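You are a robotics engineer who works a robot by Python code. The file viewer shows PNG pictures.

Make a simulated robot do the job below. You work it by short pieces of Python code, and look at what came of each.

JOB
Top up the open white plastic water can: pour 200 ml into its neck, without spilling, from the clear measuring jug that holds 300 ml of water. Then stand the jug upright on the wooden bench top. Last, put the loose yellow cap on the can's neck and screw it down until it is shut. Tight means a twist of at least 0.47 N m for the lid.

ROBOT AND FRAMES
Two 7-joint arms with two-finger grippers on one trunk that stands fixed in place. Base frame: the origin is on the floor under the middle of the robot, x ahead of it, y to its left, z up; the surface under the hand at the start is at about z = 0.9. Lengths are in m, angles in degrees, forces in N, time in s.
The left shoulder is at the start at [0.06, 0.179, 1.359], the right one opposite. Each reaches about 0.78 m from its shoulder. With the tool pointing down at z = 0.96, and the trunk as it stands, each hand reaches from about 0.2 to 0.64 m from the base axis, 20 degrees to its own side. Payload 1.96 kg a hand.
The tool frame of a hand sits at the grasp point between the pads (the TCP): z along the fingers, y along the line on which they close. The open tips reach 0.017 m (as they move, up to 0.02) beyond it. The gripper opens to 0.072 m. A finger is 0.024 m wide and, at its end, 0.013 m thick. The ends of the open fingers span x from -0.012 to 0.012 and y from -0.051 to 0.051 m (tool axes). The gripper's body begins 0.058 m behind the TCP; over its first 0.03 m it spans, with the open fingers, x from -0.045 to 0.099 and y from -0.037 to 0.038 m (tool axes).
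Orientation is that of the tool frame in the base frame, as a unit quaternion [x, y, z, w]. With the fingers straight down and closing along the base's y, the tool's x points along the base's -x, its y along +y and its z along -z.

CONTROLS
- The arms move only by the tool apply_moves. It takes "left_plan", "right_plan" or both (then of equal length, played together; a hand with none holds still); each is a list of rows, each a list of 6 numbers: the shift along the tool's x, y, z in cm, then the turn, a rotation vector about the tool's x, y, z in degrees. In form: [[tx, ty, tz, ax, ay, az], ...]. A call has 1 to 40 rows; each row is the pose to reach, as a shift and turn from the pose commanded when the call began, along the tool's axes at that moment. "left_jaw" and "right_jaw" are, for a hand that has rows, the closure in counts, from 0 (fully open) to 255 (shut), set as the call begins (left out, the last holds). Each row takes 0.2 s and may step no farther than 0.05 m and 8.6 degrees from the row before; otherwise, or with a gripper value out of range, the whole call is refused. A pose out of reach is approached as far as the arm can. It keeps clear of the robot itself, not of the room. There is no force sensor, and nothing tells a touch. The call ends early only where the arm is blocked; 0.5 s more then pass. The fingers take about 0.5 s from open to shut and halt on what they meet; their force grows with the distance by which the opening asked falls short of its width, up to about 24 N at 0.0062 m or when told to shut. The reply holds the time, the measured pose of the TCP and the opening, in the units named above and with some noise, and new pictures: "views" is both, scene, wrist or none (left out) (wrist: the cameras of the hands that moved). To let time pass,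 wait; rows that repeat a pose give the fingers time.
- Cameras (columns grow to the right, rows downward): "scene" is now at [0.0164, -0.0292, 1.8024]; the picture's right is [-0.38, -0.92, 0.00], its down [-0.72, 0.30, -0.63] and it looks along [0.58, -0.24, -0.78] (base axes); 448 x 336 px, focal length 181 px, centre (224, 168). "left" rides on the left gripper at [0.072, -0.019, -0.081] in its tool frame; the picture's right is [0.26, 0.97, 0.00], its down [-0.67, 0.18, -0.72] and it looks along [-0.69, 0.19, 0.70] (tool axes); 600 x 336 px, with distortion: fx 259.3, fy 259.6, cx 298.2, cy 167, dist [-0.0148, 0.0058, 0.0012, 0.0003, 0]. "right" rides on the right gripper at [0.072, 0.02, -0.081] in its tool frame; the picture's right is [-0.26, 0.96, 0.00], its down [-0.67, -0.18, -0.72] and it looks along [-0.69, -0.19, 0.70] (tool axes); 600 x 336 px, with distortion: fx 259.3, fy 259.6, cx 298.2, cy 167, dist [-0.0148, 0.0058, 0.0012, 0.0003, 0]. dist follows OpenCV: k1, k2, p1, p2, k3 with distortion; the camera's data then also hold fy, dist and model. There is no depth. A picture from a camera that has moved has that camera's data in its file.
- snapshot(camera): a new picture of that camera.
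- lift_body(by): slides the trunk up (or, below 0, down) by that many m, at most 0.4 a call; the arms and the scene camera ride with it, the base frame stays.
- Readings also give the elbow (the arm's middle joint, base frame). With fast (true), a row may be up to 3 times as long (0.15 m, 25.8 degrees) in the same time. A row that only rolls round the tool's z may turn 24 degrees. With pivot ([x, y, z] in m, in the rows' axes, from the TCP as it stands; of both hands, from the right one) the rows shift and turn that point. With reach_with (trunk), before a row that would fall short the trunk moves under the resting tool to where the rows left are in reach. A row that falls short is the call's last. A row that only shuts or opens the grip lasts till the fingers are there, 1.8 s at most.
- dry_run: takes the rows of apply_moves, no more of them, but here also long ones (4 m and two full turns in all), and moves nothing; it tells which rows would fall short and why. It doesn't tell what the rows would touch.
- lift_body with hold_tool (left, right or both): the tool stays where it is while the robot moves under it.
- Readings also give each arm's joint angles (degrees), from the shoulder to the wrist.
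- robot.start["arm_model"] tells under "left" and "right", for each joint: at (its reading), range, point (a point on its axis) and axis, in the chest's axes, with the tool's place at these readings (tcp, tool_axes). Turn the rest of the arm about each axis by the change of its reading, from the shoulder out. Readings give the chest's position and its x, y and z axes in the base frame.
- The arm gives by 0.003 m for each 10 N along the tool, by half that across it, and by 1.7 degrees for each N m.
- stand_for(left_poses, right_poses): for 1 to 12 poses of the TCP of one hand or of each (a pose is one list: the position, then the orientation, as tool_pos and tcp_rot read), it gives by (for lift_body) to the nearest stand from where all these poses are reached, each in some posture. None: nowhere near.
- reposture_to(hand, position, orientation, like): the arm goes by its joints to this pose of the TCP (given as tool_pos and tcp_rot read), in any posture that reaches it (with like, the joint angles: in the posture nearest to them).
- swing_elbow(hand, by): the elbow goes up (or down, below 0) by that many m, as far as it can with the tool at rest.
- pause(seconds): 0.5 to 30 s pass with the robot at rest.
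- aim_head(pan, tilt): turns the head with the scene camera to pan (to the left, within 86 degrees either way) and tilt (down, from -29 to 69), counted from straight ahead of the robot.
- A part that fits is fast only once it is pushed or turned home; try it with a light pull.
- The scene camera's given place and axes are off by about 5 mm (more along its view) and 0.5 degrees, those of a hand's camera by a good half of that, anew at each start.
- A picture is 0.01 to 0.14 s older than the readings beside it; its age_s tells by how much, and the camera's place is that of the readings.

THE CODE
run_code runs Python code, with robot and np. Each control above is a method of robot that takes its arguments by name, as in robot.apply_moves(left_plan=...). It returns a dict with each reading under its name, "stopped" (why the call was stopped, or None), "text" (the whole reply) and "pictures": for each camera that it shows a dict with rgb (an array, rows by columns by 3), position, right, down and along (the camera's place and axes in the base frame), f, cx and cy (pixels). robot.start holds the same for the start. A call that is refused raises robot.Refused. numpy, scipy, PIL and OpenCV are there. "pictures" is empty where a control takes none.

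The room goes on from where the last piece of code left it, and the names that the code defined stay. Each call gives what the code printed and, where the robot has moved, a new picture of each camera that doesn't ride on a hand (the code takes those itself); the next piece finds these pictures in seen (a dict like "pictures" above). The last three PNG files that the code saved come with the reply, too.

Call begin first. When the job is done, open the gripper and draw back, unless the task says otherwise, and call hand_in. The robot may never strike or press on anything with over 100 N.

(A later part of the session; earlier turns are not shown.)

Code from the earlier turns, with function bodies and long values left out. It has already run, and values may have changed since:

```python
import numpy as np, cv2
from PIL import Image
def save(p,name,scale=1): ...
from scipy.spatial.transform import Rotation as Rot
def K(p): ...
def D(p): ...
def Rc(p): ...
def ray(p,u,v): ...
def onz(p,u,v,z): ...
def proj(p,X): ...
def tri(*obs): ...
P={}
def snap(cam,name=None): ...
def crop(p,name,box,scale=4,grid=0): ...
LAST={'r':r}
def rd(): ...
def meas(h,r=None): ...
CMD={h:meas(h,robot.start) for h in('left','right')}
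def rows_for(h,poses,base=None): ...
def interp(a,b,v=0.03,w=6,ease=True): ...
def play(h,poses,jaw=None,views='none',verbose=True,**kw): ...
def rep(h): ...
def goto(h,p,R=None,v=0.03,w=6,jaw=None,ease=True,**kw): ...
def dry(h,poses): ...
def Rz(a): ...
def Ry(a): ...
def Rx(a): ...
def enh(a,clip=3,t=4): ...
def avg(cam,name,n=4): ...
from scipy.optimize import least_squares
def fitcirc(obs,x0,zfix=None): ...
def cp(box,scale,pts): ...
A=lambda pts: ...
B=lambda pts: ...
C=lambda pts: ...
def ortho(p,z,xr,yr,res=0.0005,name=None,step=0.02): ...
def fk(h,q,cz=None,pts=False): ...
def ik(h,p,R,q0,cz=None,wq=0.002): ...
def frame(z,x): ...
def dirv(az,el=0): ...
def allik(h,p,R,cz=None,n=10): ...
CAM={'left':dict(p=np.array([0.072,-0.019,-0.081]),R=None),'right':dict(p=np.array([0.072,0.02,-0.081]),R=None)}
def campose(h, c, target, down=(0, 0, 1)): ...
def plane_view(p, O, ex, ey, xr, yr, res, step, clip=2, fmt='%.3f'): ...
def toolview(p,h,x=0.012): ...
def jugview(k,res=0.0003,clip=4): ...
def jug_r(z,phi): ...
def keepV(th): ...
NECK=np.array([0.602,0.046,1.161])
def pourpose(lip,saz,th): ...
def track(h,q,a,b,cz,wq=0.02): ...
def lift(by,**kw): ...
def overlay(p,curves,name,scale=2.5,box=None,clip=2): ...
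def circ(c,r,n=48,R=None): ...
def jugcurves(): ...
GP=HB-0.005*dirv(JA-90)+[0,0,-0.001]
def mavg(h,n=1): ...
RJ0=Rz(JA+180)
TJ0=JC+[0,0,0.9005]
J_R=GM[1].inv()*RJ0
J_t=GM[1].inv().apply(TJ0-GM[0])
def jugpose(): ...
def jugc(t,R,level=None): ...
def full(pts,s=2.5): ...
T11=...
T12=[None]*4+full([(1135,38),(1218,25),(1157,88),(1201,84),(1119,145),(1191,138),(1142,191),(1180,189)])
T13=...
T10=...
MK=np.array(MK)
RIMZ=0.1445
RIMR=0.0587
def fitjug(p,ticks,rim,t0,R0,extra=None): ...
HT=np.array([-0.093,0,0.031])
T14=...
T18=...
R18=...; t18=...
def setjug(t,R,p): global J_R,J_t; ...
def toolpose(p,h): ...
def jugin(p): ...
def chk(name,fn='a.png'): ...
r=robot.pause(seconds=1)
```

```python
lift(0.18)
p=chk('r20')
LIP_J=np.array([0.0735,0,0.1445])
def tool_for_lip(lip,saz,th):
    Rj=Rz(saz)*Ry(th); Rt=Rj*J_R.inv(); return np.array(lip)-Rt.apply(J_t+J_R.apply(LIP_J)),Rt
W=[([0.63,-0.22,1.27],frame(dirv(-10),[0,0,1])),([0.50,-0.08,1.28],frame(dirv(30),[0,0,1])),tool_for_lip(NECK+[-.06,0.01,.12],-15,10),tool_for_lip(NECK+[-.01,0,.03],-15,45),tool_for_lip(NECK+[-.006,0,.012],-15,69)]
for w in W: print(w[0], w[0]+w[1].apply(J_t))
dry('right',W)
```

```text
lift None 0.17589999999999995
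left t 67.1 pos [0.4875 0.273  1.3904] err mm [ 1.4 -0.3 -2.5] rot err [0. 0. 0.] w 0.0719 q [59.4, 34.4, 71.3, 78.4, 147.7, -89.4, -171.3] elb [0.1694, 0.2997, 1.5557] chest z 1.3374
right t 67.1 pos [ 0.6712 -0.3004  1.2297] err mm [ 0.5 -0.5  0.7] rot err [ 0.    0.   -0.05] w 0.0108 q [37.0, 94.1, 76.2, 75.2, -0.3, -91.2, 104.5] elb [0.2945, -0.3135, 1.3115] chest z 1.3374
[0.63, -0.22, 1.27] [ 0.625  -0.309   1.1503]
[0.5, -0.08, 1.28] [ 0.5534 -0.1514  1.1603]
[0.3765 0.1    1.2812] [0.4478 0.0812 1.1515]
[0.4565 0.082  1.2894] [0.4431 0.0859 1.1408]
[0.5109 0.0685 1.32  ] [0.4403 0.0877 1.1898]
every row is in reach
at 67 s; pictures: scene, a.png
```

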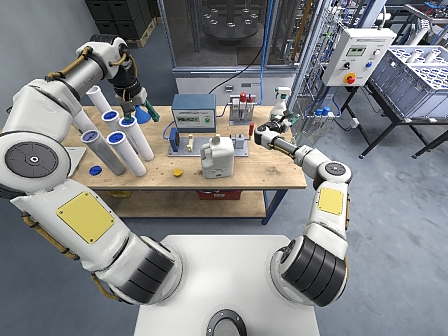

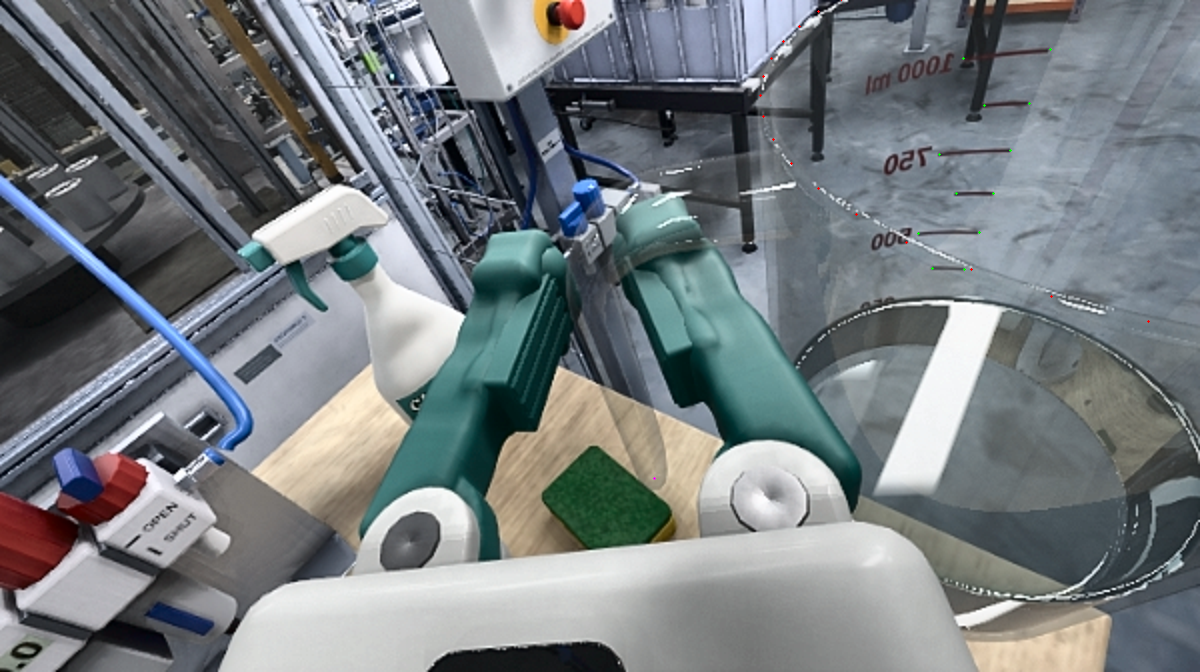

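```python
from scipy.interpolate import CubicSpline
from scipy.spatial.transform import RotationSpline
def spline(poses,n):
    ps=np.array([np.array(p,float) for p,R in poses]); Rs=Rot.concatenate([R for p,R in poses])
    d=[np.linalg.norm(ps[i+1]-ps[i])+0.15*(Rs[i].inv()*Rs[i+1]).magnitude() for i in range(len(ps)-1)]
    s=np.r_[0,np.cumsum(d)]; s/=s[-1]
    cs=CubicSpline(s,ps,bc_type='natural'); rs=RotationSpline(s,Rs)
    u=np.arange(1,n+1)/n; u=u*u*(3-2*u)
    return [(cs(x),rs(x)) for x in u]
A1=([0.63,-0.22,1.28],frame(dirv(-15),[0,0,1]))
play('right',spline([CMD['right'],A1,([0.53,-0.11,1.30],frame(dirv(20),[0,0,1]))],40))
p=chk('r21')
A3=tool_for_lip(NECK+[-.06,0.015,.14],-15,8)
play('right',spline([CMD['right'],([0.44,-0.01,1.30],frame(dirv(50),[0,0,1])),A3],40))
p=chk('r22','b.png')
```

```text
right t 75.6 pos [ 0.531  -0.1098  1.303 ] err mm [1.  0.2 3. ] rot err [ 0.35 -0.1   0.36] w 0.0108 q [72.8, 82.6, 80.4, 134.2, -15.3, -42.3, 108.5] elb [0.1706, -0.4263, 1.3708] chest z 1.3393
right t 84.0 pos [0.3767 0.1045 1.2987] err mm [ 0.1 -0.5  3.4] rot err [-0.03  0.23 -0.1 ] w 0.0108 q [54.6, 87.8, 82.5, 137.3, -22.8, -10.7, 114.5] elb [0.244, -0.3786, 1.3452] chest z 1.3416
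at 84 s; pictures: scene, a.png, b.png
```

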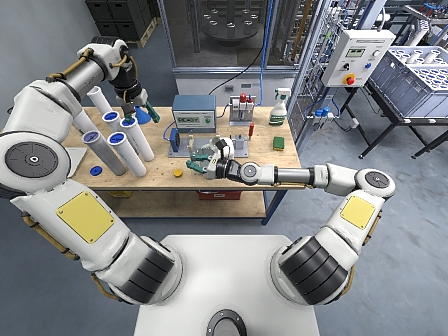

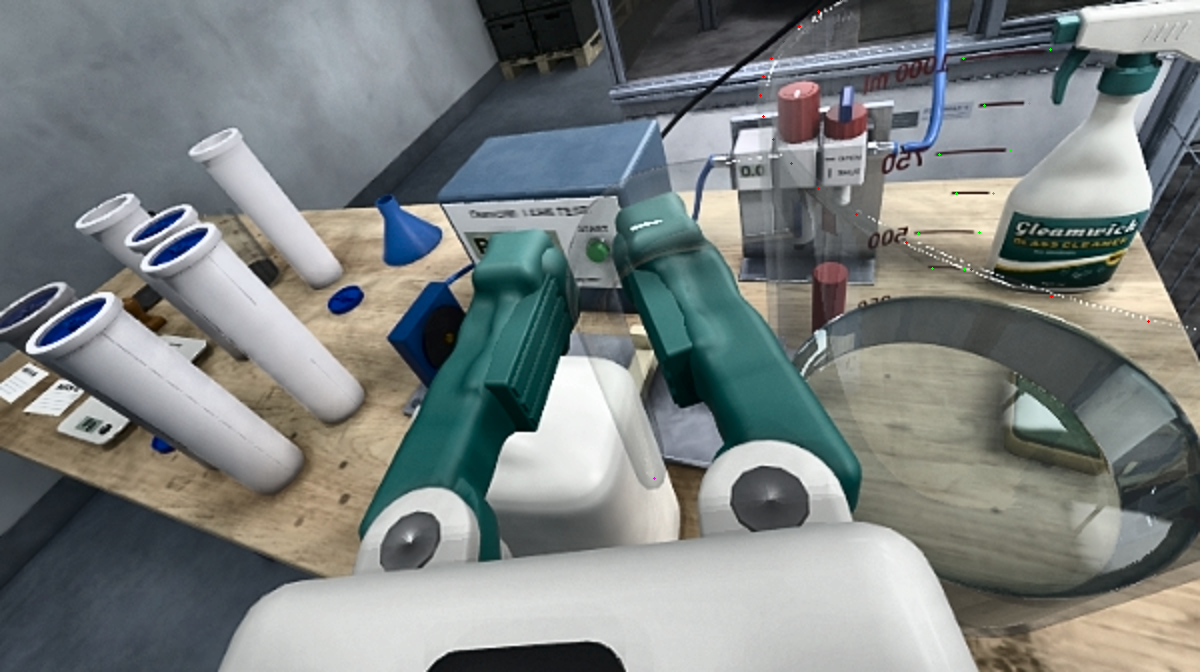

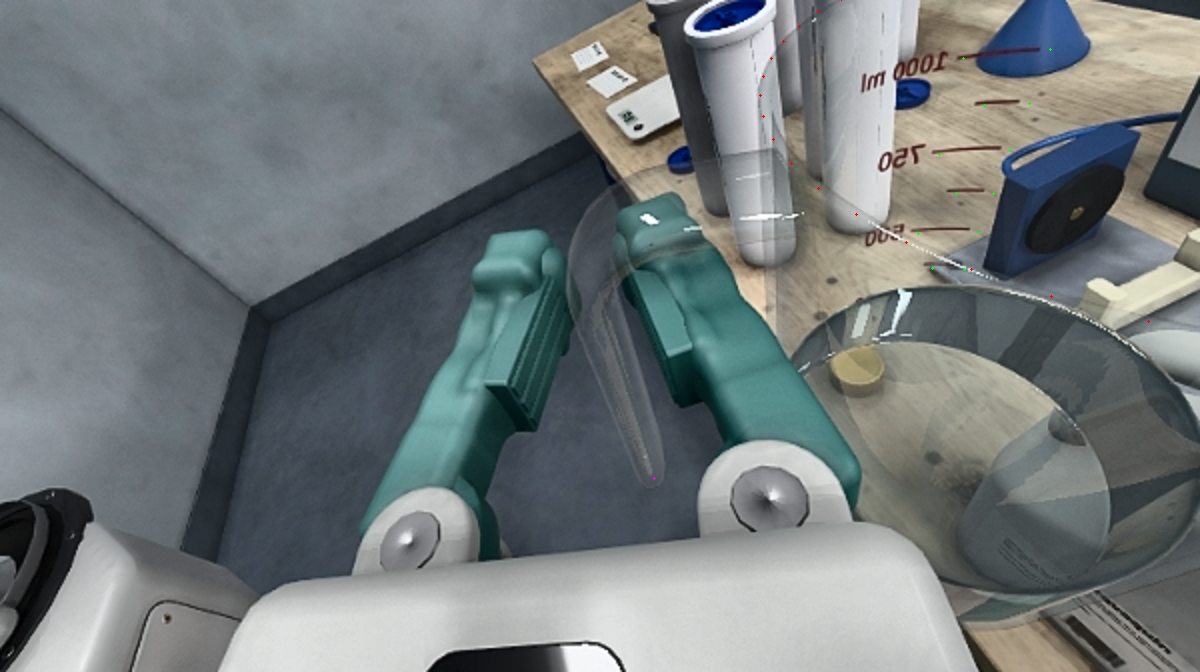

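```python
c=np.array([0.585,0.30,1.24]); LV1=campose('left',c,[0.57,0.05,1.22]); print(LV1[0],LV1[1].as_matrix().T)
allik('left',*LV1,n=12)
dry('left',[LV1])
# sideways variant
LV2=campose('left',c,[0.56,0.05,1.19],down=(-1,0,0)); print(LV2[0],LV2[1].as_matrix().T)
allik('left',*LV2,n=8)
dry('left',[LV2])
```

```text
[0.5777 0.1912 1.2255] [[ 0.3082  0.7234 -0.6178]
 [ 0.9505 -0.2612  0.1683]
 [-0.0396 -0.6391 -0.7681]]
[  40.  106.  125.   59.   97. -102.   91.] elbow [0.28 0.33 1.29]
[  28.   58.   26.   59. -163.  -77.   55.] elbow [0.28 0.28 1.46]
[  31.  114.  147.   59.   77. -112.   90.] elbow [0.29 0.29 1.26]
[  -2.   59.  -31.   59. -118.  -91.   38.] elbow [0.31 0.19 1.46]
[  -6.   62.  -42.   59. -109.  -95.   36.] elbow [0.31 0.17 1.45]
left hand would fall short: row 1 (row 1: joint 6, 7 at its end (1 is at the shoulder); short by 0.157 m and 87.0 degrees; another posture of the arm reaches the last pose; with reach_with the robot looks for a place from which the rows are in reach)
[0.5801 0.1924 1.2177] [[ 0.7388  0.5561  0.3808]
 [-0.2017 -0.3567  0.9122]
 [ 0.6431 -0.7507 -0.1514]]
[ -32.   97.  -79.   97.   -6. -114.  -37.] elbow [0.3  0.06 1.3 ]
[ 71. 135. 112.  97. 102. -50.  14.] elbow [0.16 0.36 1.16]
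[ -23.  142. -121.   97.   49.  -99.    1.] elbow [0.24 0.13 1.14]
[ 73. 129. 105.  97. 110. -44.  12.] elbow [0.15 0.38 1.18]
[ 31.  50.  11.  97. -85. -66. -81.] elbow [0.26 0.29 1.49]
[  75.  122.   99.   97.  -61.   38. -172.] elbow [0.15 0.39 1.2 ]
[ 76. 107.  87.  97. -34.  28. 172.] elbow [0.16 0.42 1.26]
left hand would fall short: row 1 (row 1: joint 7 at its end (1 is at the shoulder); short by 0.16 m and 124.0 degrees; another posture of the arm reaches the last pose; with reach_with the robot looks for a place from which the rows are in reach)
at 84 s; pictures: scene
```

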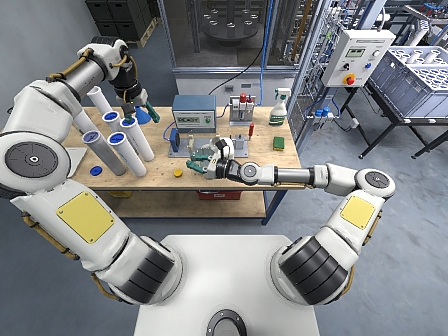

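```python
p0,R0=CMD['left']
play('left',[(p0+np.array([0.0,0.0,0.03])*min(1,i/5),Rz(i*15)*R0) for i in range(1,18)])
c=np.array([0.575,0.30,1.25]); LV1=campose('left',c,[0.58,0.05,1.24]); print(LV1[0])
up=(LV1[0]+[0,0,0.1],LV1[1])
dry('left',[up,LV1])
```

```text
Traceback (most recent call last):
  File "code33", line 3, in <module>
    play('left',[(p0+np.array([0.0,0.0,0.03])*min(1,i/5),Rz(i*15)*R0) for i in range(1,18)])
    ~~~~^^^^^^^^^^^^^^^^^^^^^^^^^^^^^^^^^^^^^^^^^^^^^^^^^^^^^^^^^^^^^^^^^^^^^^^^^^^^^^^^^^^^
  File "code3", line 27, in play
    r=robot.apply_moves(**a,**kw); LAST['r']=r
Refused: row 1 steps farther than a row can; nothing moved
at 84 s; pictures: scene
```

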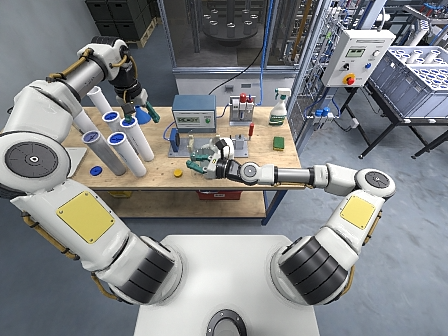

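```python
def roll(h,deg,step=12,jaw=None,verbose=True):
    # about the tool's own z
    while abs(deg)>1e-6:
        d=np.clip(deg,-160,160); n=int(np.ceil(abs(d)/step)); p0,R0=CMD[h]
        r=robot.apply_moves(**{h+'_plan':[[0,0,0,0,0,float(d*i/n)] for i in range(1,n+1)],'views':'none'},**({h+'_jaw':int(jaw)} if jaw is not None else {})); LAST['r']=r
        if r['stopped']: print('STOPPED',r['stopped']); CMD[h]=meas(h); return r
        CMD[h]=(p0,R0*Rz(d)); deg-=d
    if verbose: rep(h)
    return r
goto('left',CMD['left'][0]+[0,0,0.03])
roll('left',-255)
c=np.array([0.575,0.30,1.25]); LV1=campose('left',c,[0.58,0.05,1.24]); print(LV1[0])
up=(LV1[0]+[0,0,0.1],LV1[1])
dry('left',[up,LV1])
```

```text
left t 85.6 pos [0.4867 0.2708 1.4227] err mm [ 0.6 -2.5 -0.2] rot err [0. 0. 0.] w 0.0719 q [59.8, 38.4, 79.1, 73.4, 142.2, -96.3, -168.6] elb [0.1782, 0.3097, 1.5486] chest z 1.3417
left t 90.9 pos [0.4848 0.272  1.4213] err mm [-1.3 -1.3 -1.6] rot err [-0.09 -0.07  0.16] w 0.0719 q [58.1, 33.1, 71.2, 73.8, 148.9, -93.7, 82.6] elb [0.1741, 0.2939, 1.5643] chest z 1.3412
[0.5764 0.1905 1.2398]
every row is in reach
at 91 s; pictures: scene
```

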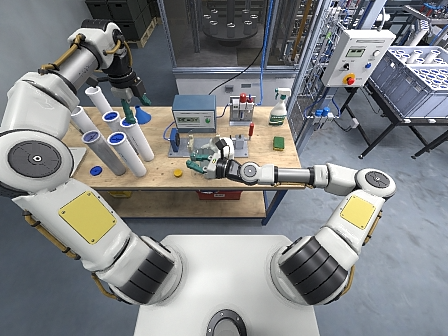

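```python
goto('left',*up)
p=avg('left','l2'); overlay(p,[circ(NECK,0.0205)]+jugc(*jugpose()),'a.png')
goto('left',*LV1,v=0.02)
p=avg('left','l3'); overlay(p,[circ(NECK,0.0205)]+jugc(*jugpose()),'b.png')
```

```text
left t 93.4 pos [0.5749 0.19   1.338 ] err mm [-1.5 -0.5 -1.8] rot err [-0.25  0.18 -0.06] w 0.0719 q [47.2, 73.9, 91.6, 57.7, 143.9, -88.8, 91.0] elb [0.2623, 0.3438, 1.4205] chest z 1.3433
left t 95.4 pos [0.573  0.1903 1.2404] err mm [-3.4 -0.2  0.6] rot err [-0.25  0.18 -0.06] w 0.0719 q [50.4, 82.3, 86.2, 65.4, 139.8, -79.3, 86.5] elb [0.2561, 0.3622, 1.3753] chest z 1.3434
at 95 s; pictures: scene, a.png, b.png
```

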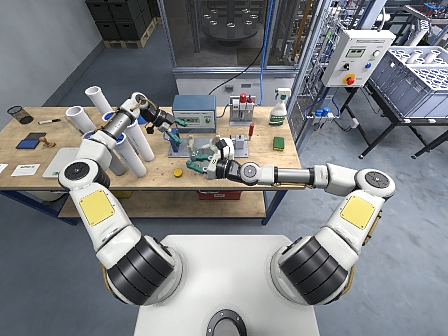

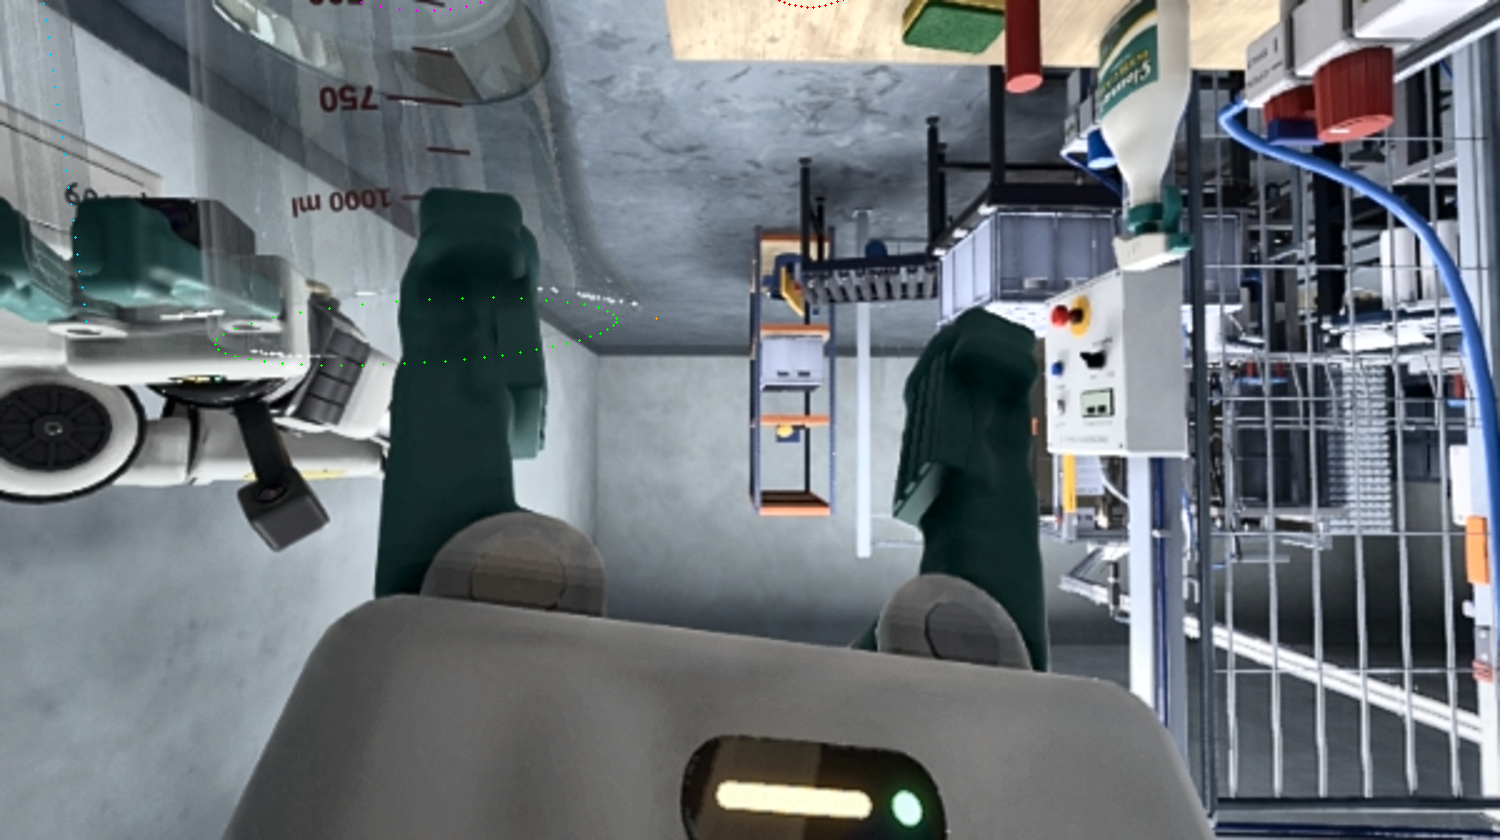

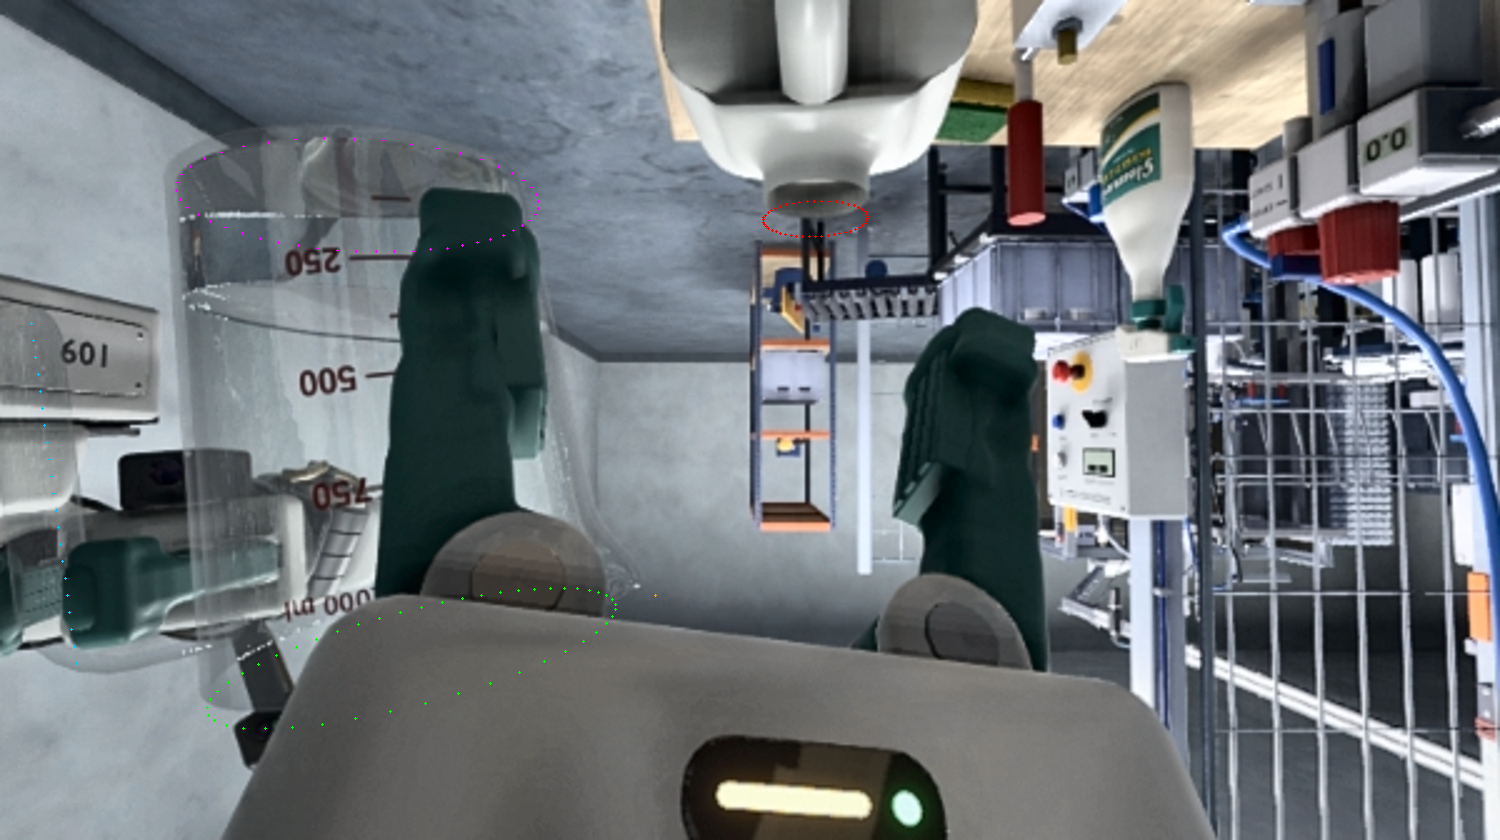

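```python
SAZ=-15
def lippath(a,b,n,ease=True):
    out=[]
    for i in range(1,n+1):
        s=i/n
        if ease: s=s*s*(3-2*s)
        out.append(tool_for_lip(np.array(a[0])+(np.array(b[0])-np.array(a[0]))*s,SAZ,a[1]+(b[1]-a[1])*s))
    return out
LS=(NECK+[-.06,0.015,.14],8)
def lipgo(lip,th,n,**kw):
    global LS
    r=play('right',lippath(LS,(lip,th),n),**kw); LS=(np.array(lip),th); return r
lipgo(NECK+[-.015,0.004,.035],42,36)
r=robot.pause(seconds=1.5); LAST['r']=r; rep('right')
chk('r23','a.png')
p=avg('left','l4'); im=overlay(p,[circ(NECK,0.0205)]+jugc(*jugpose()),None); Image.fromarray(im[::-1,::-1]).save('b.png')
```

```text
right t 103.5 pos [0.4481 0.0874 1.2868] err mm [ 1.4  0.1 -0.2] rot err [-0.36 -0.05 -0.03] w 0.0099 q [52.9, 92.2, 83.8, 121.4, -5.3, 5.9, 128.3] elb [0.2533, -0.3732, 1.3306] chest z 1.3434
right t 105.0 pos [0.4482 0.0874 1.2869] err mm [ 1.5  0.1 -0.1] rot err [-0.36 -0.05 -0.03] w 0.0099 q [52.9, 92.2, 83.8, 121.4, -5.3, 5.9, 128.3] elb [0.2533, -0.3732, 1.3306] chest z 1.3434
at 105 s; pictures: scene, a.png, b.png
```

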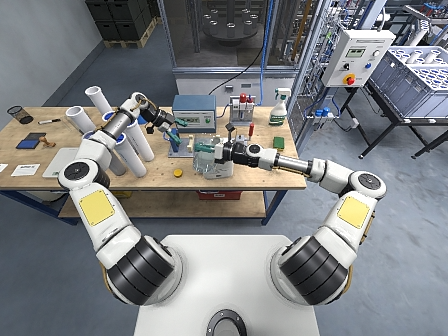

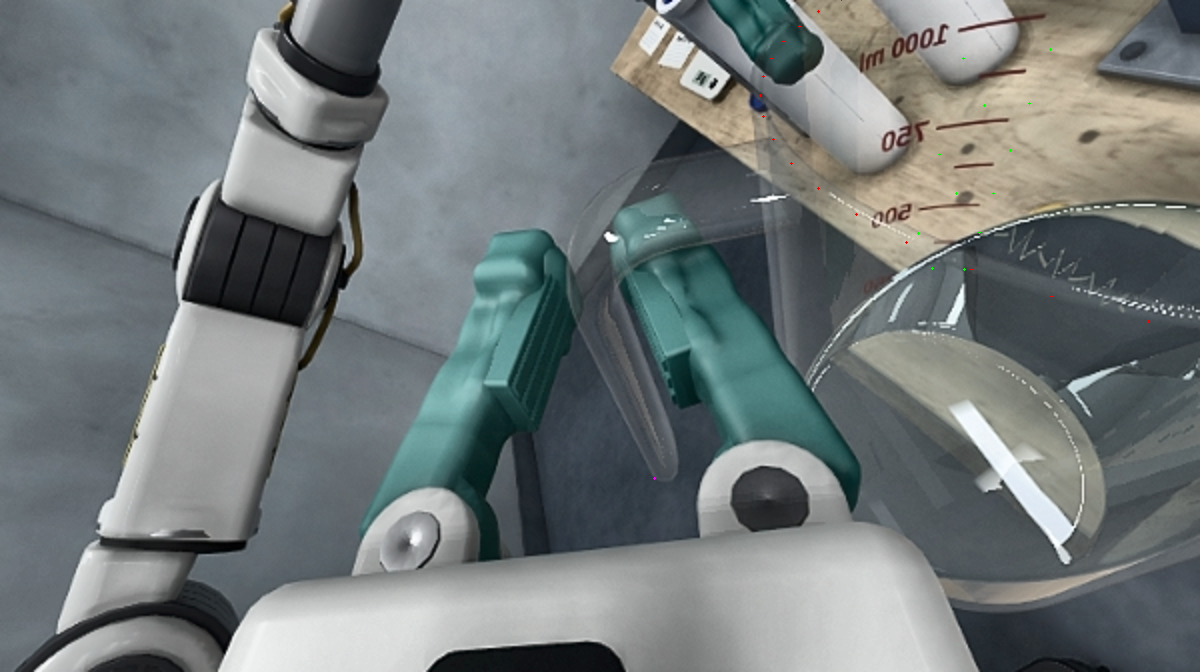

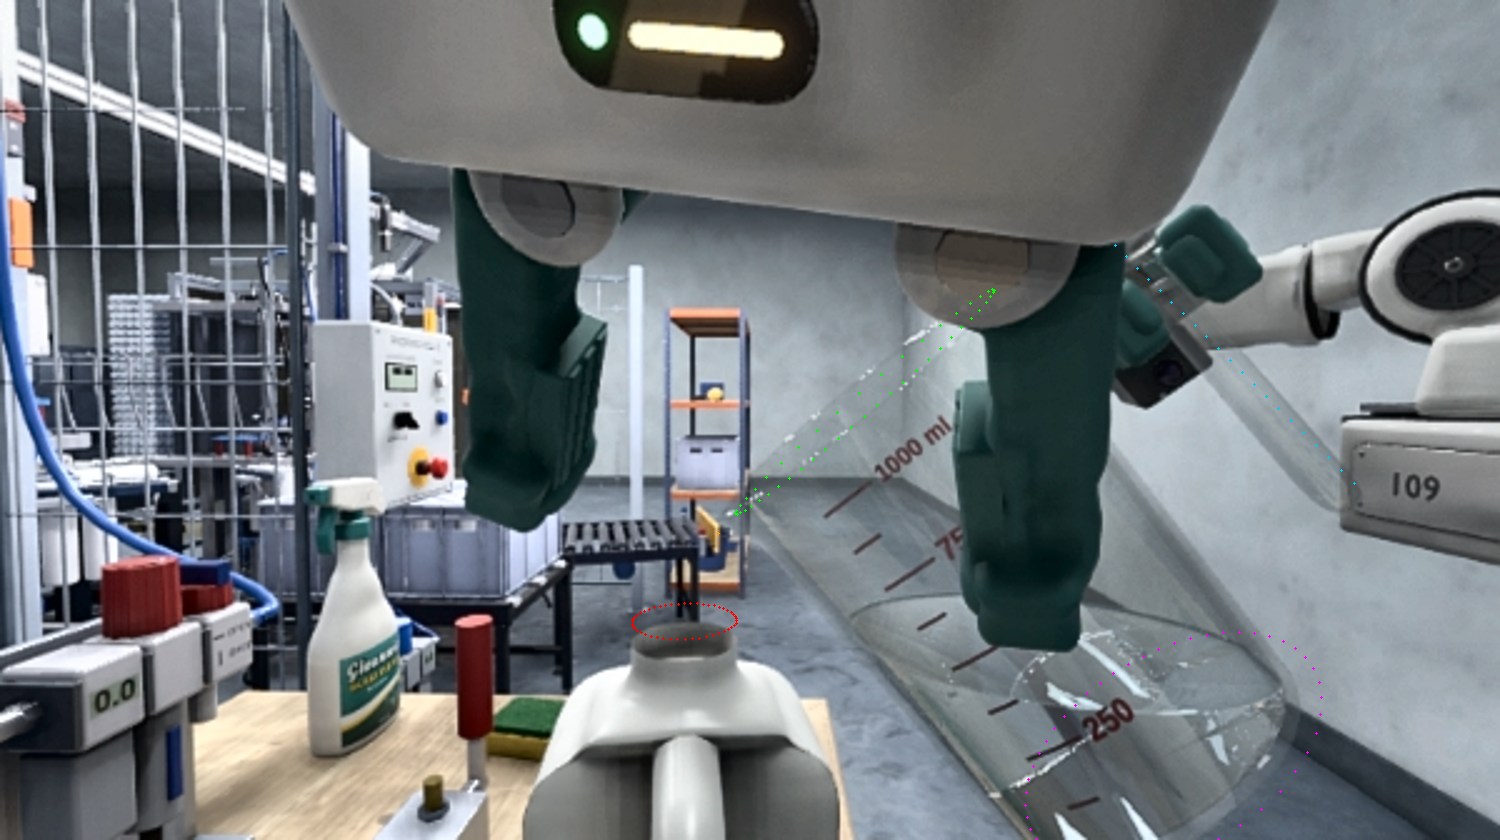

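```python
from scipy.ndimage import map_coordinates, gaussian_filter
from scipy.optimize import minimize
def redmap(p):
    a=np.asarray(p['rgb']).astype('float32')
    k=cv2.getStructuringElement(cv2.MORPH_ELLIPSE,(7,7))
    gch=np.log(a[...,1]+8); bh=cv2.morphologyEx(gch,cv2.MORPH_CLOSE,k)-gch
    rr=np.log(a[...,0]+8)-gch; rr=rr-cv2.morphologyEx(rr,cv2.MORPH_OPEN,k)
    return np.clip(np.minimum(bh,rr*2.5),0,0.6)
def wall_r(z): return 0.0520+(z-0.0525)*(0.0568-0.0520)/(0.1213-0.0525)
ph,zz=np.meshgrid(np.radians(np.arange(58,125,0.35)),np.arange(0.047,0.128,0.00035))
S=np.stack([wall_r(zz)*np.cos(ph),wall_r(zz)*np.sin(ph),zz],-1).reshape(-1,3)
uv=proj(P['r18'],t18+R18.apply(S)); m=map_coordinates(redmap(P['r18']),[uv[:,1],uv[:,0]],order=1)
TP=S[m>0.2]; TW=m[m>0.2]; print(len(TP))
Image.fromarray((np.clip(m.reshape(ph.shape)[::-1]*400,0,255)).astype('uint8')).resize((600,720)).save('c.png')
def trackjug(p,t0,R0,sig=(5,2.5,1.2,0.6),prior=1.0):
    rm=redmap(p); c=np.array([0,0.054,0.09]); x=np.zeros(6); sc=np.r_[[.001]*3,[.01]*3]
    def pose(x):
        R=R0*Rot.from_rotvec(x[3:]*.01); return t0+R0.apply(c)+x[:3]*.001-R.apply(c),R
    for s in sig:
        b=gaussian_filter(rm,s); b/=b.max()
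        def f(x):
            t,R=pose(x); uv=proj(p,t+R.apply(TP[::2])); return -np.average(map_coordinates(b,[uv[:,1],uv[:,0]],order=1),weights=TW[::2])+prior*1e-4*s*(x@x)
        o=minimize(f,x,method='Powell',options=dict(xtol=.02,ftol=1e-5)); x=o.x
    t,R=pose(x); return t,R,-o.fun
def desc(t,R):
    up=R.apply([0,0,1]); sx=R.apply([1,0,0]); lip=t+R.apply(LIP_J)
    az=np.degrees(np.arctan2(up[1],up[0])); print('tilt %.2f toward az %.1f; spout side roll %.1f; lip'%(np.degrees(np.arccos(up[2])),az,np.degrees(np.arcsin(R.apply([0,1,0])[2]))),lip,'lip-neck mm',np.round((lip-NECK)*1000,1))
t0,R0=jugin(P['r23']); R0b=R0*Ry(-4); piv=np.array([-0.0955,0,0.115]); t0b=t0+R0.apply(piv)-R0b.apply(piv)
t,R,s=trackjug(P['r23'],t0b,R0b); print(s); desc(t,R)
overlay(P['r23'],[t+R.apply(TP[::7]),jugc(t,R)[0],t+R.apply(HT)],'a.png')
t2,R2,s=trackjug(P['l4'],t,R); print(s); desc(t2,R2)
im=overlay(P['l4'],[t2+R2.apply(TP[::7])]+jugc(t2,R2),None); Image.fromarray(im[::-1,::-1]).save('b.png')
```

```text
1235
0.6056865461473684
tilt 39.49 toward az -17.7; spout side roll 2.4; lip [0.5931 0.0557 1.204 ] lip-neck mm [-8.9  9.7 43. ]
0.32376668576561796
tilt 39.74 toward az -18.8; spout side roll 1.8; lip [0.5896 0.0489 1.1994] lip-neck mm [-12.4   2.9  38.4]
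at 105 s; pictures: c.png, a.png, b.png
```

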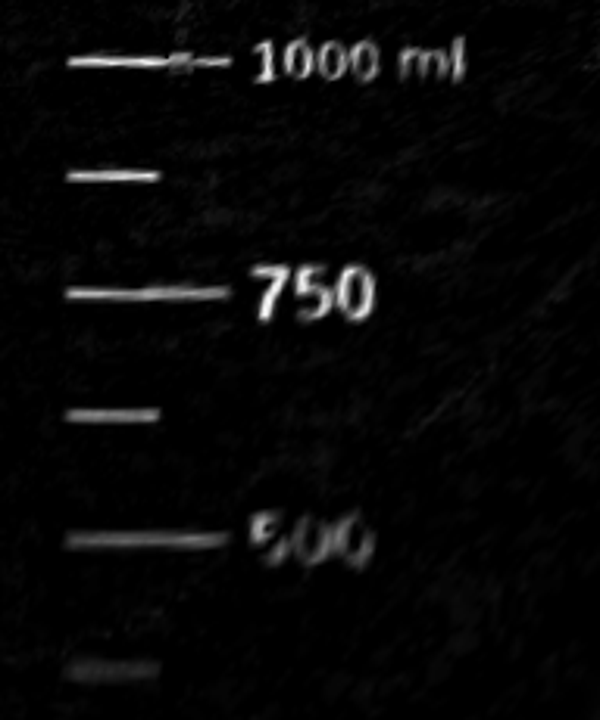

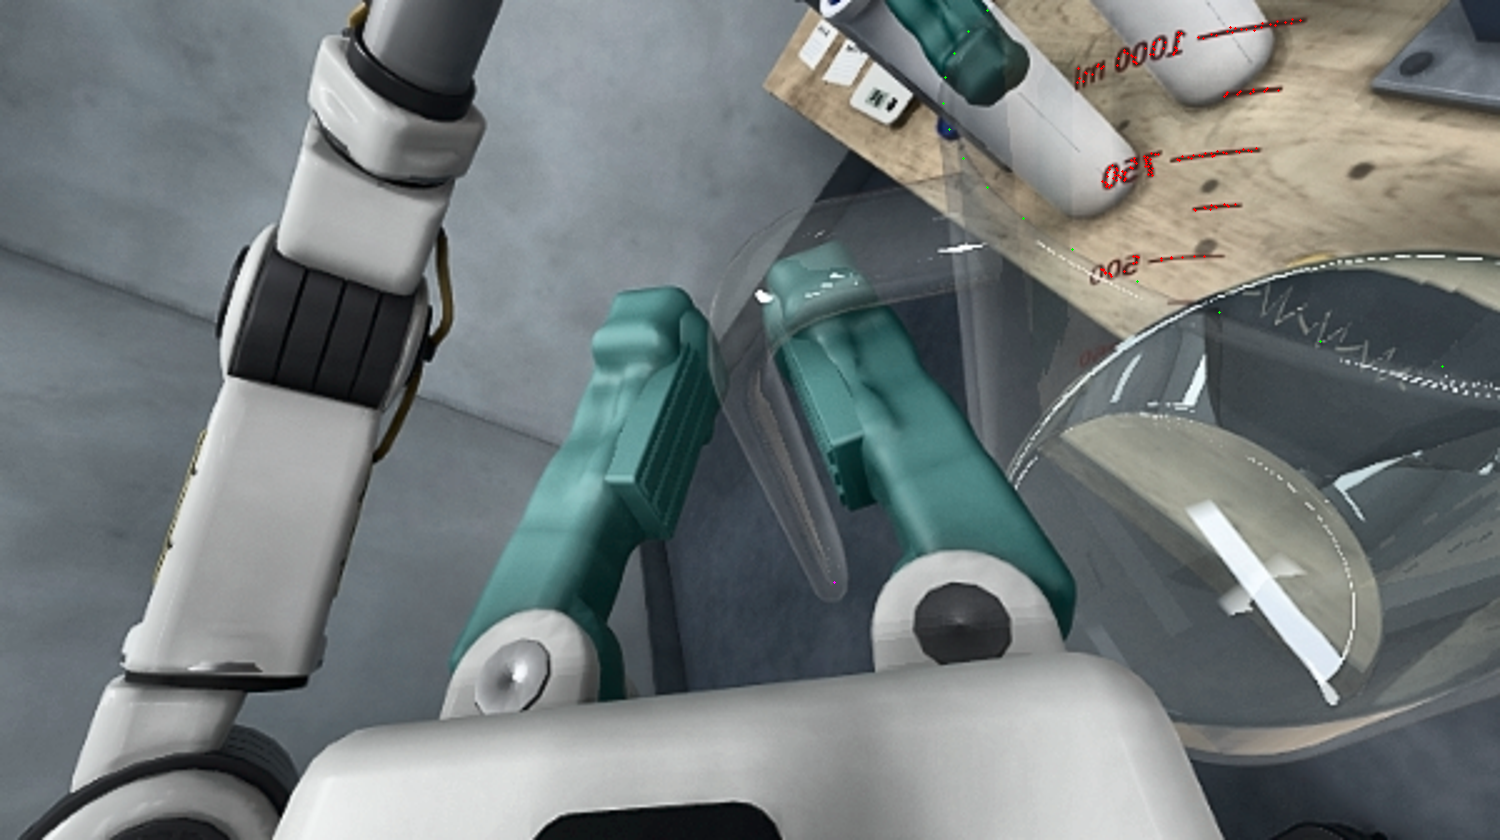

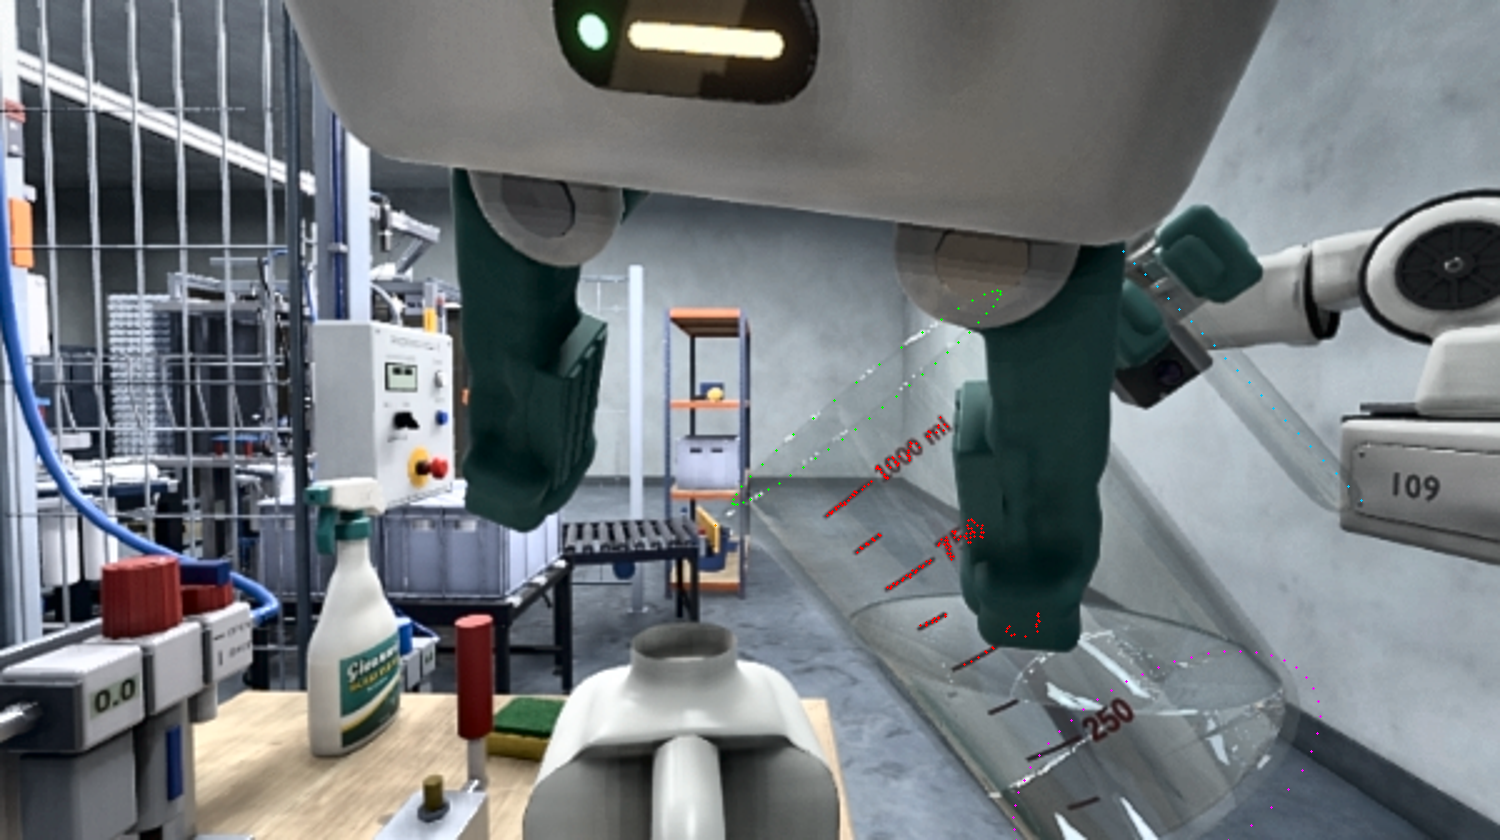

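```python
def showL(k,fn,box=(230,20,400,160),sc=6,curves=[]):
    im=overlay(P[k],curves,None,sc,box,3)
    x0,y0,x1,y1=box
    for x in range((x0//20+1)*20,x1,20):
        X=int((x-x0+.5)*sc); cv2.line(im,(X,0),(X,8),(255,0,0),1); cv2.putText(im,str(x),(X-12,20),0,.4,(255,0,0),1)
    for y in range((y0//20+1)*20,y1,20):
        Y=int((y-y0+.5)*sc); cv2.line(im,(0,Y),(8,Y),(255,0,0),1); cv2.putText(im,str(y),(10,Y+4),0,.4,(255,0,0),1)
    Image.fromarray(im).save(fn)
LVa=campose('left',np.array([0.60,0.27,1.36]),[0.595,0.05,1.23]); print(LVa[0])
LVb=campose('left',np.array([0.60,0.22,1.42]),[0.595,0.02,1.20]); print(LVb[0])
dry('left',[LVa,LVb])
goto('left',*LVa,v=0.02)
p=avg('left','l5',6); save(p,'a.png',2)
```

```text
[0.5971 0.1784 1.2991]
[0.5975 0.1504 1.3348]
every row is in reach
left t 106.8 pos [0.5958 0.1762 1.2986] err mm [-1.3 -2.2 -0.5] rot err [-0.19 -0.06  0.01] w 0.0719 q [33.8, 66.9, 78.2, 53.5, 128.7, -90.4, 92.4] elb [0.288, 0.2902, 1.4408] chest z 1.3434
at 107 s; pictures: scene, a.png
```

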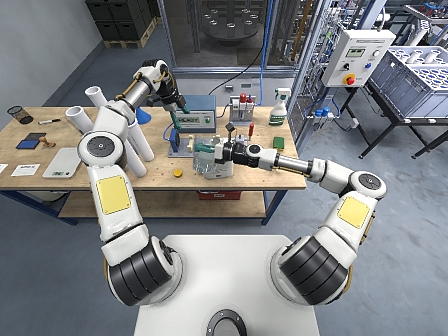

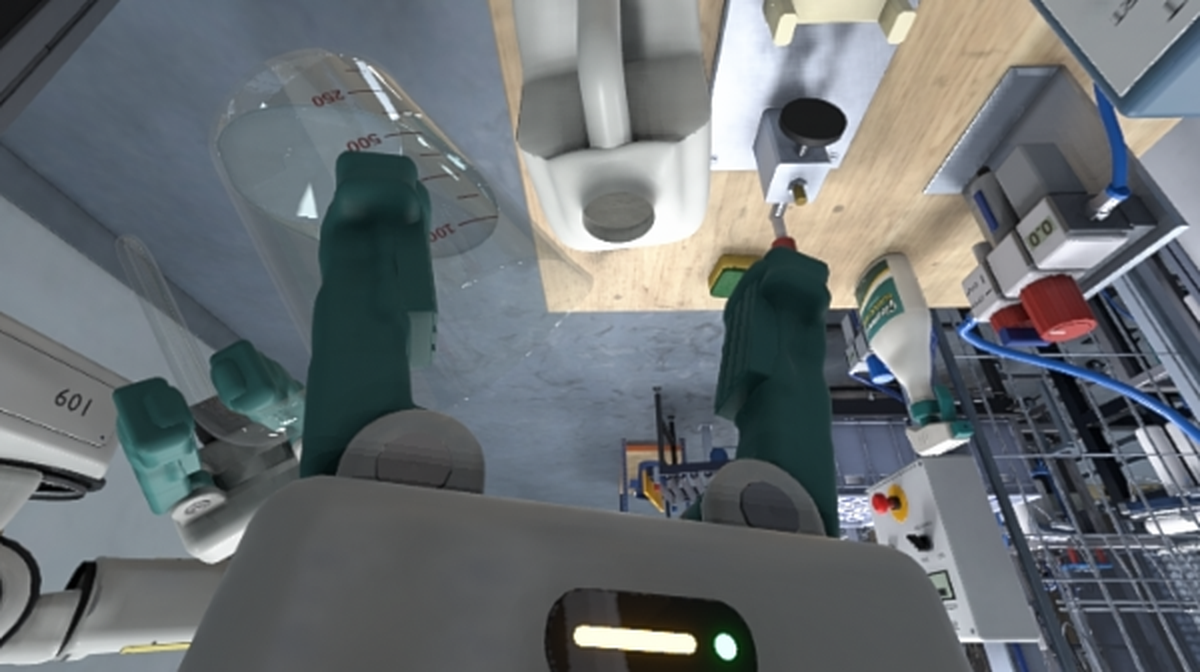

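```python
LVb=campose('left',np.array([0.60,0.15,1.40]),[0.595,0.02,1.18]); print(LVb[0]); dry('left',[LVb])
goto('left',*LVb,v=0.02)
p=avg('left','l6',6)
showL('l6','c.png',(220,80,370,200),7)
showL('l5','b.png',(220,80,370,200),7)
showL('l4','a.png',(240,55,390,175),7)
```

```text
[0.5972 0.0991 1.3025]
every row is in reach
left t 109.6 pos [0.5959 0.0981 1.3016] err mm [-1.3 -1.  -0.9] rot err [0.08 0.27 0.42] w 0.0719 q [9.0, 62.9, 64.0, 45.7, 113.4, -99.4, 102.5] elb [0.3077, 0.1872, 1.4537] chest z 1.3437
at 110 s; pictures: scene, c.png, b.png, a.png
```

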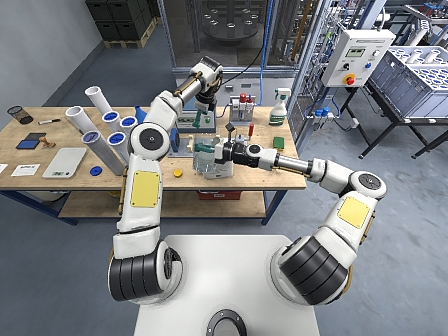

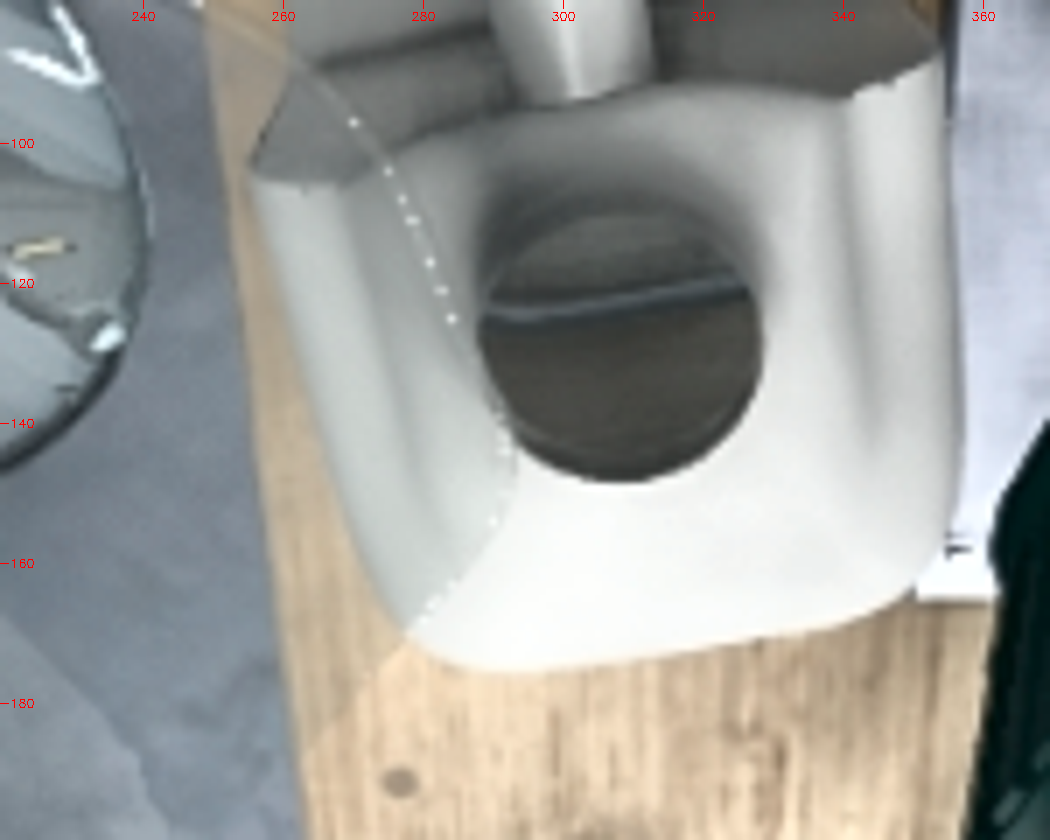

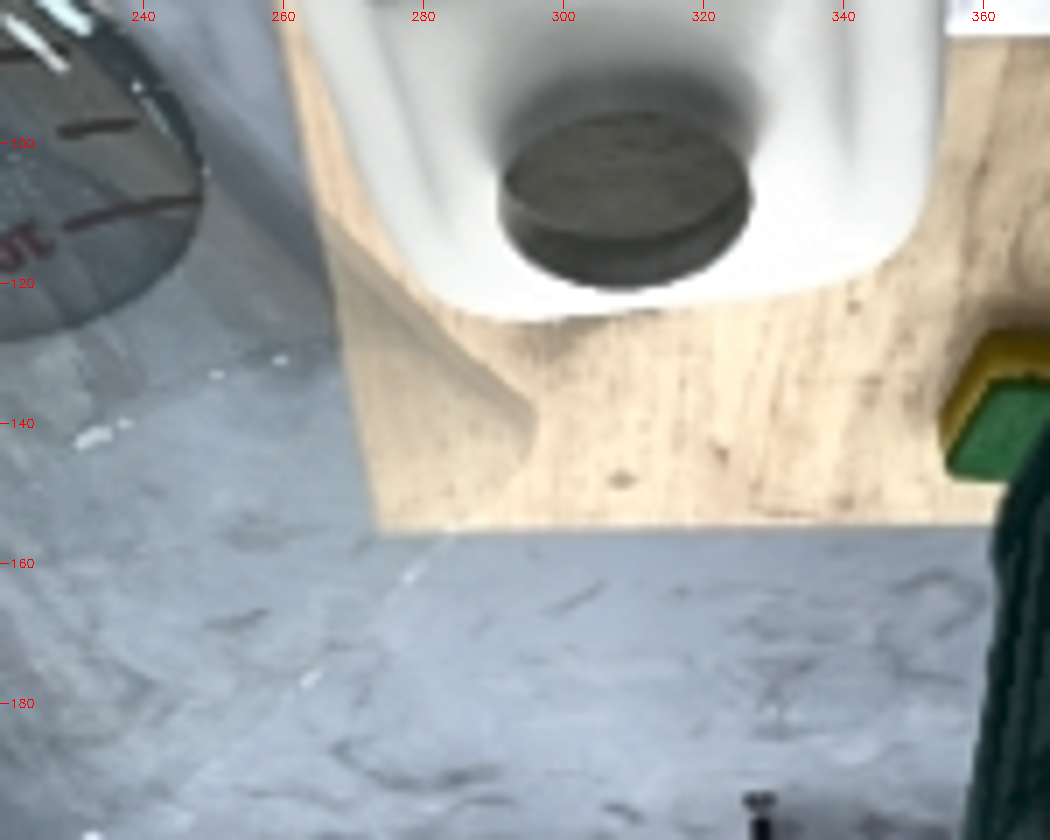

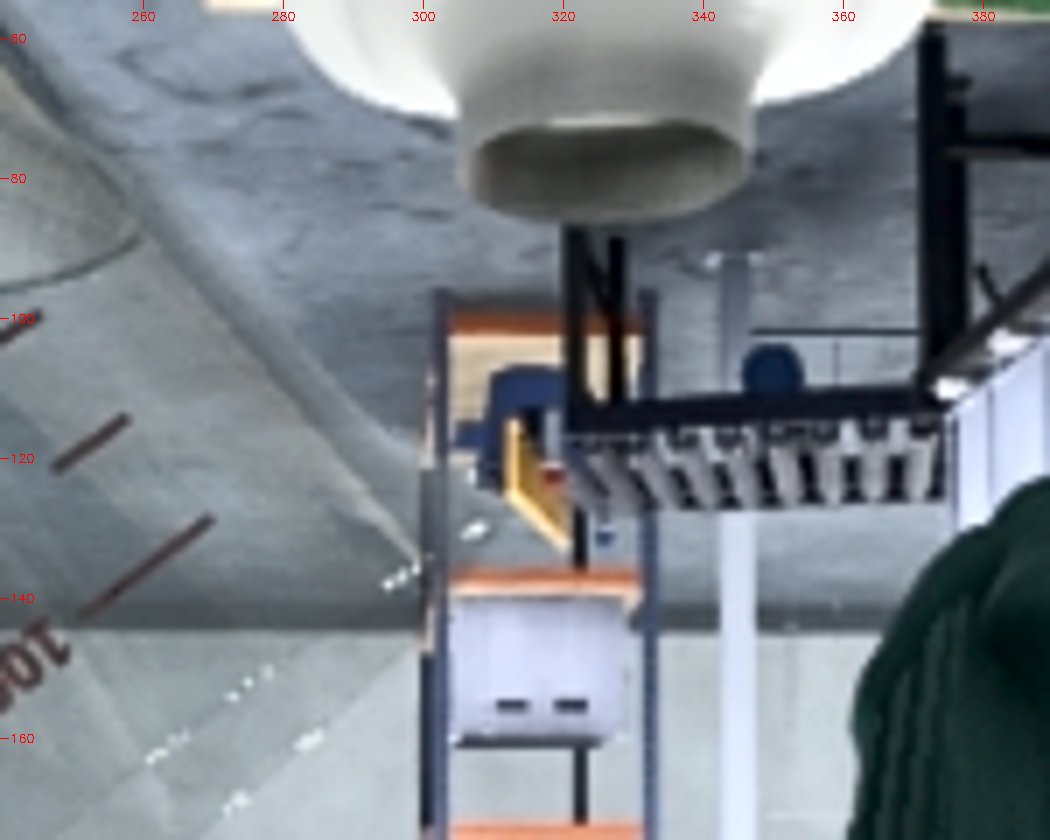

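```python
m6=cp((220,80),7,[(479,340),(500,272),(560,222),(620,211),(700,232),(750,285),(764,350),(735,425),(680,468),(620,483),(550,463),(500,410)])
m5=cp((220,80),7,[(498,203),(520,155),(570,122),(630,111),(700,128),(745,170),(753,200),(730,248),(680,281),(622,292),(560,279),(515,243)])
m4=cp((240,55),7,[(457,178),(500,140),(605,118),(710,132),(752,160),(715,205),(605,226),(505,212)])
x,res=fitcirc([(P['l6'],m6),(P['l5'],m5),(P['l4'],m4)],[.6,.046,1.16,.02]); print(x,res)
NECK_L=x[:3].copy()
a=(P['l6'],*cp((220,80),7,[(514,476)])[0]); b=(P['l5'],*cp((220,80),7,[(536,428)])[0])
X,e=tri(a,b); print('lip',X,e,(X-NECK_L)*1000, (proj(P['l4'],X)[0]-[240,55]+.5)*7)
X,e=tri(a,b,(P['l4'],*cp((240,55),7,[(505,495)])[0])); print('lip',X,e,(X-NECK_L)*1000)
print('spot',tri((P['l6'],*cp((220,80),7,[(399,782)])[0]),(P['l5'],*cp((220,80),7,[(622,479)])[0])))
```

```text
[0.6024 0.047  1.1536 0.0206] [ 0.6  0.9  0.9  0.3 -0.1 -0.3 -0.4 -0.3  0.1  0.7  0.4 -0.1 -0.4 -0.6
 -0.3  0.1  0.1  0.3  0.5  0.3  0.5  0.5 -0.1 -0.8  0.3 -0.4 -0.1 -0.6
 -0.2 -0.2 -0.4 -0.9]
lip [0.588  0.0505 1.2005] [0.0007, 0.0007] [-14.3153   3.5451  46.8977] [505.0462 501.7386]
lip [0.588  0.0499 1.1996] [0.0007, 0.0007, 0.0002] [-14.3213   2.9307  46.0358]
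spot (array([0.5852, 0.    , 1.1827]), [0.0183, 0.0183])
at 110 s; pictures: none, as the robot has not moved
```

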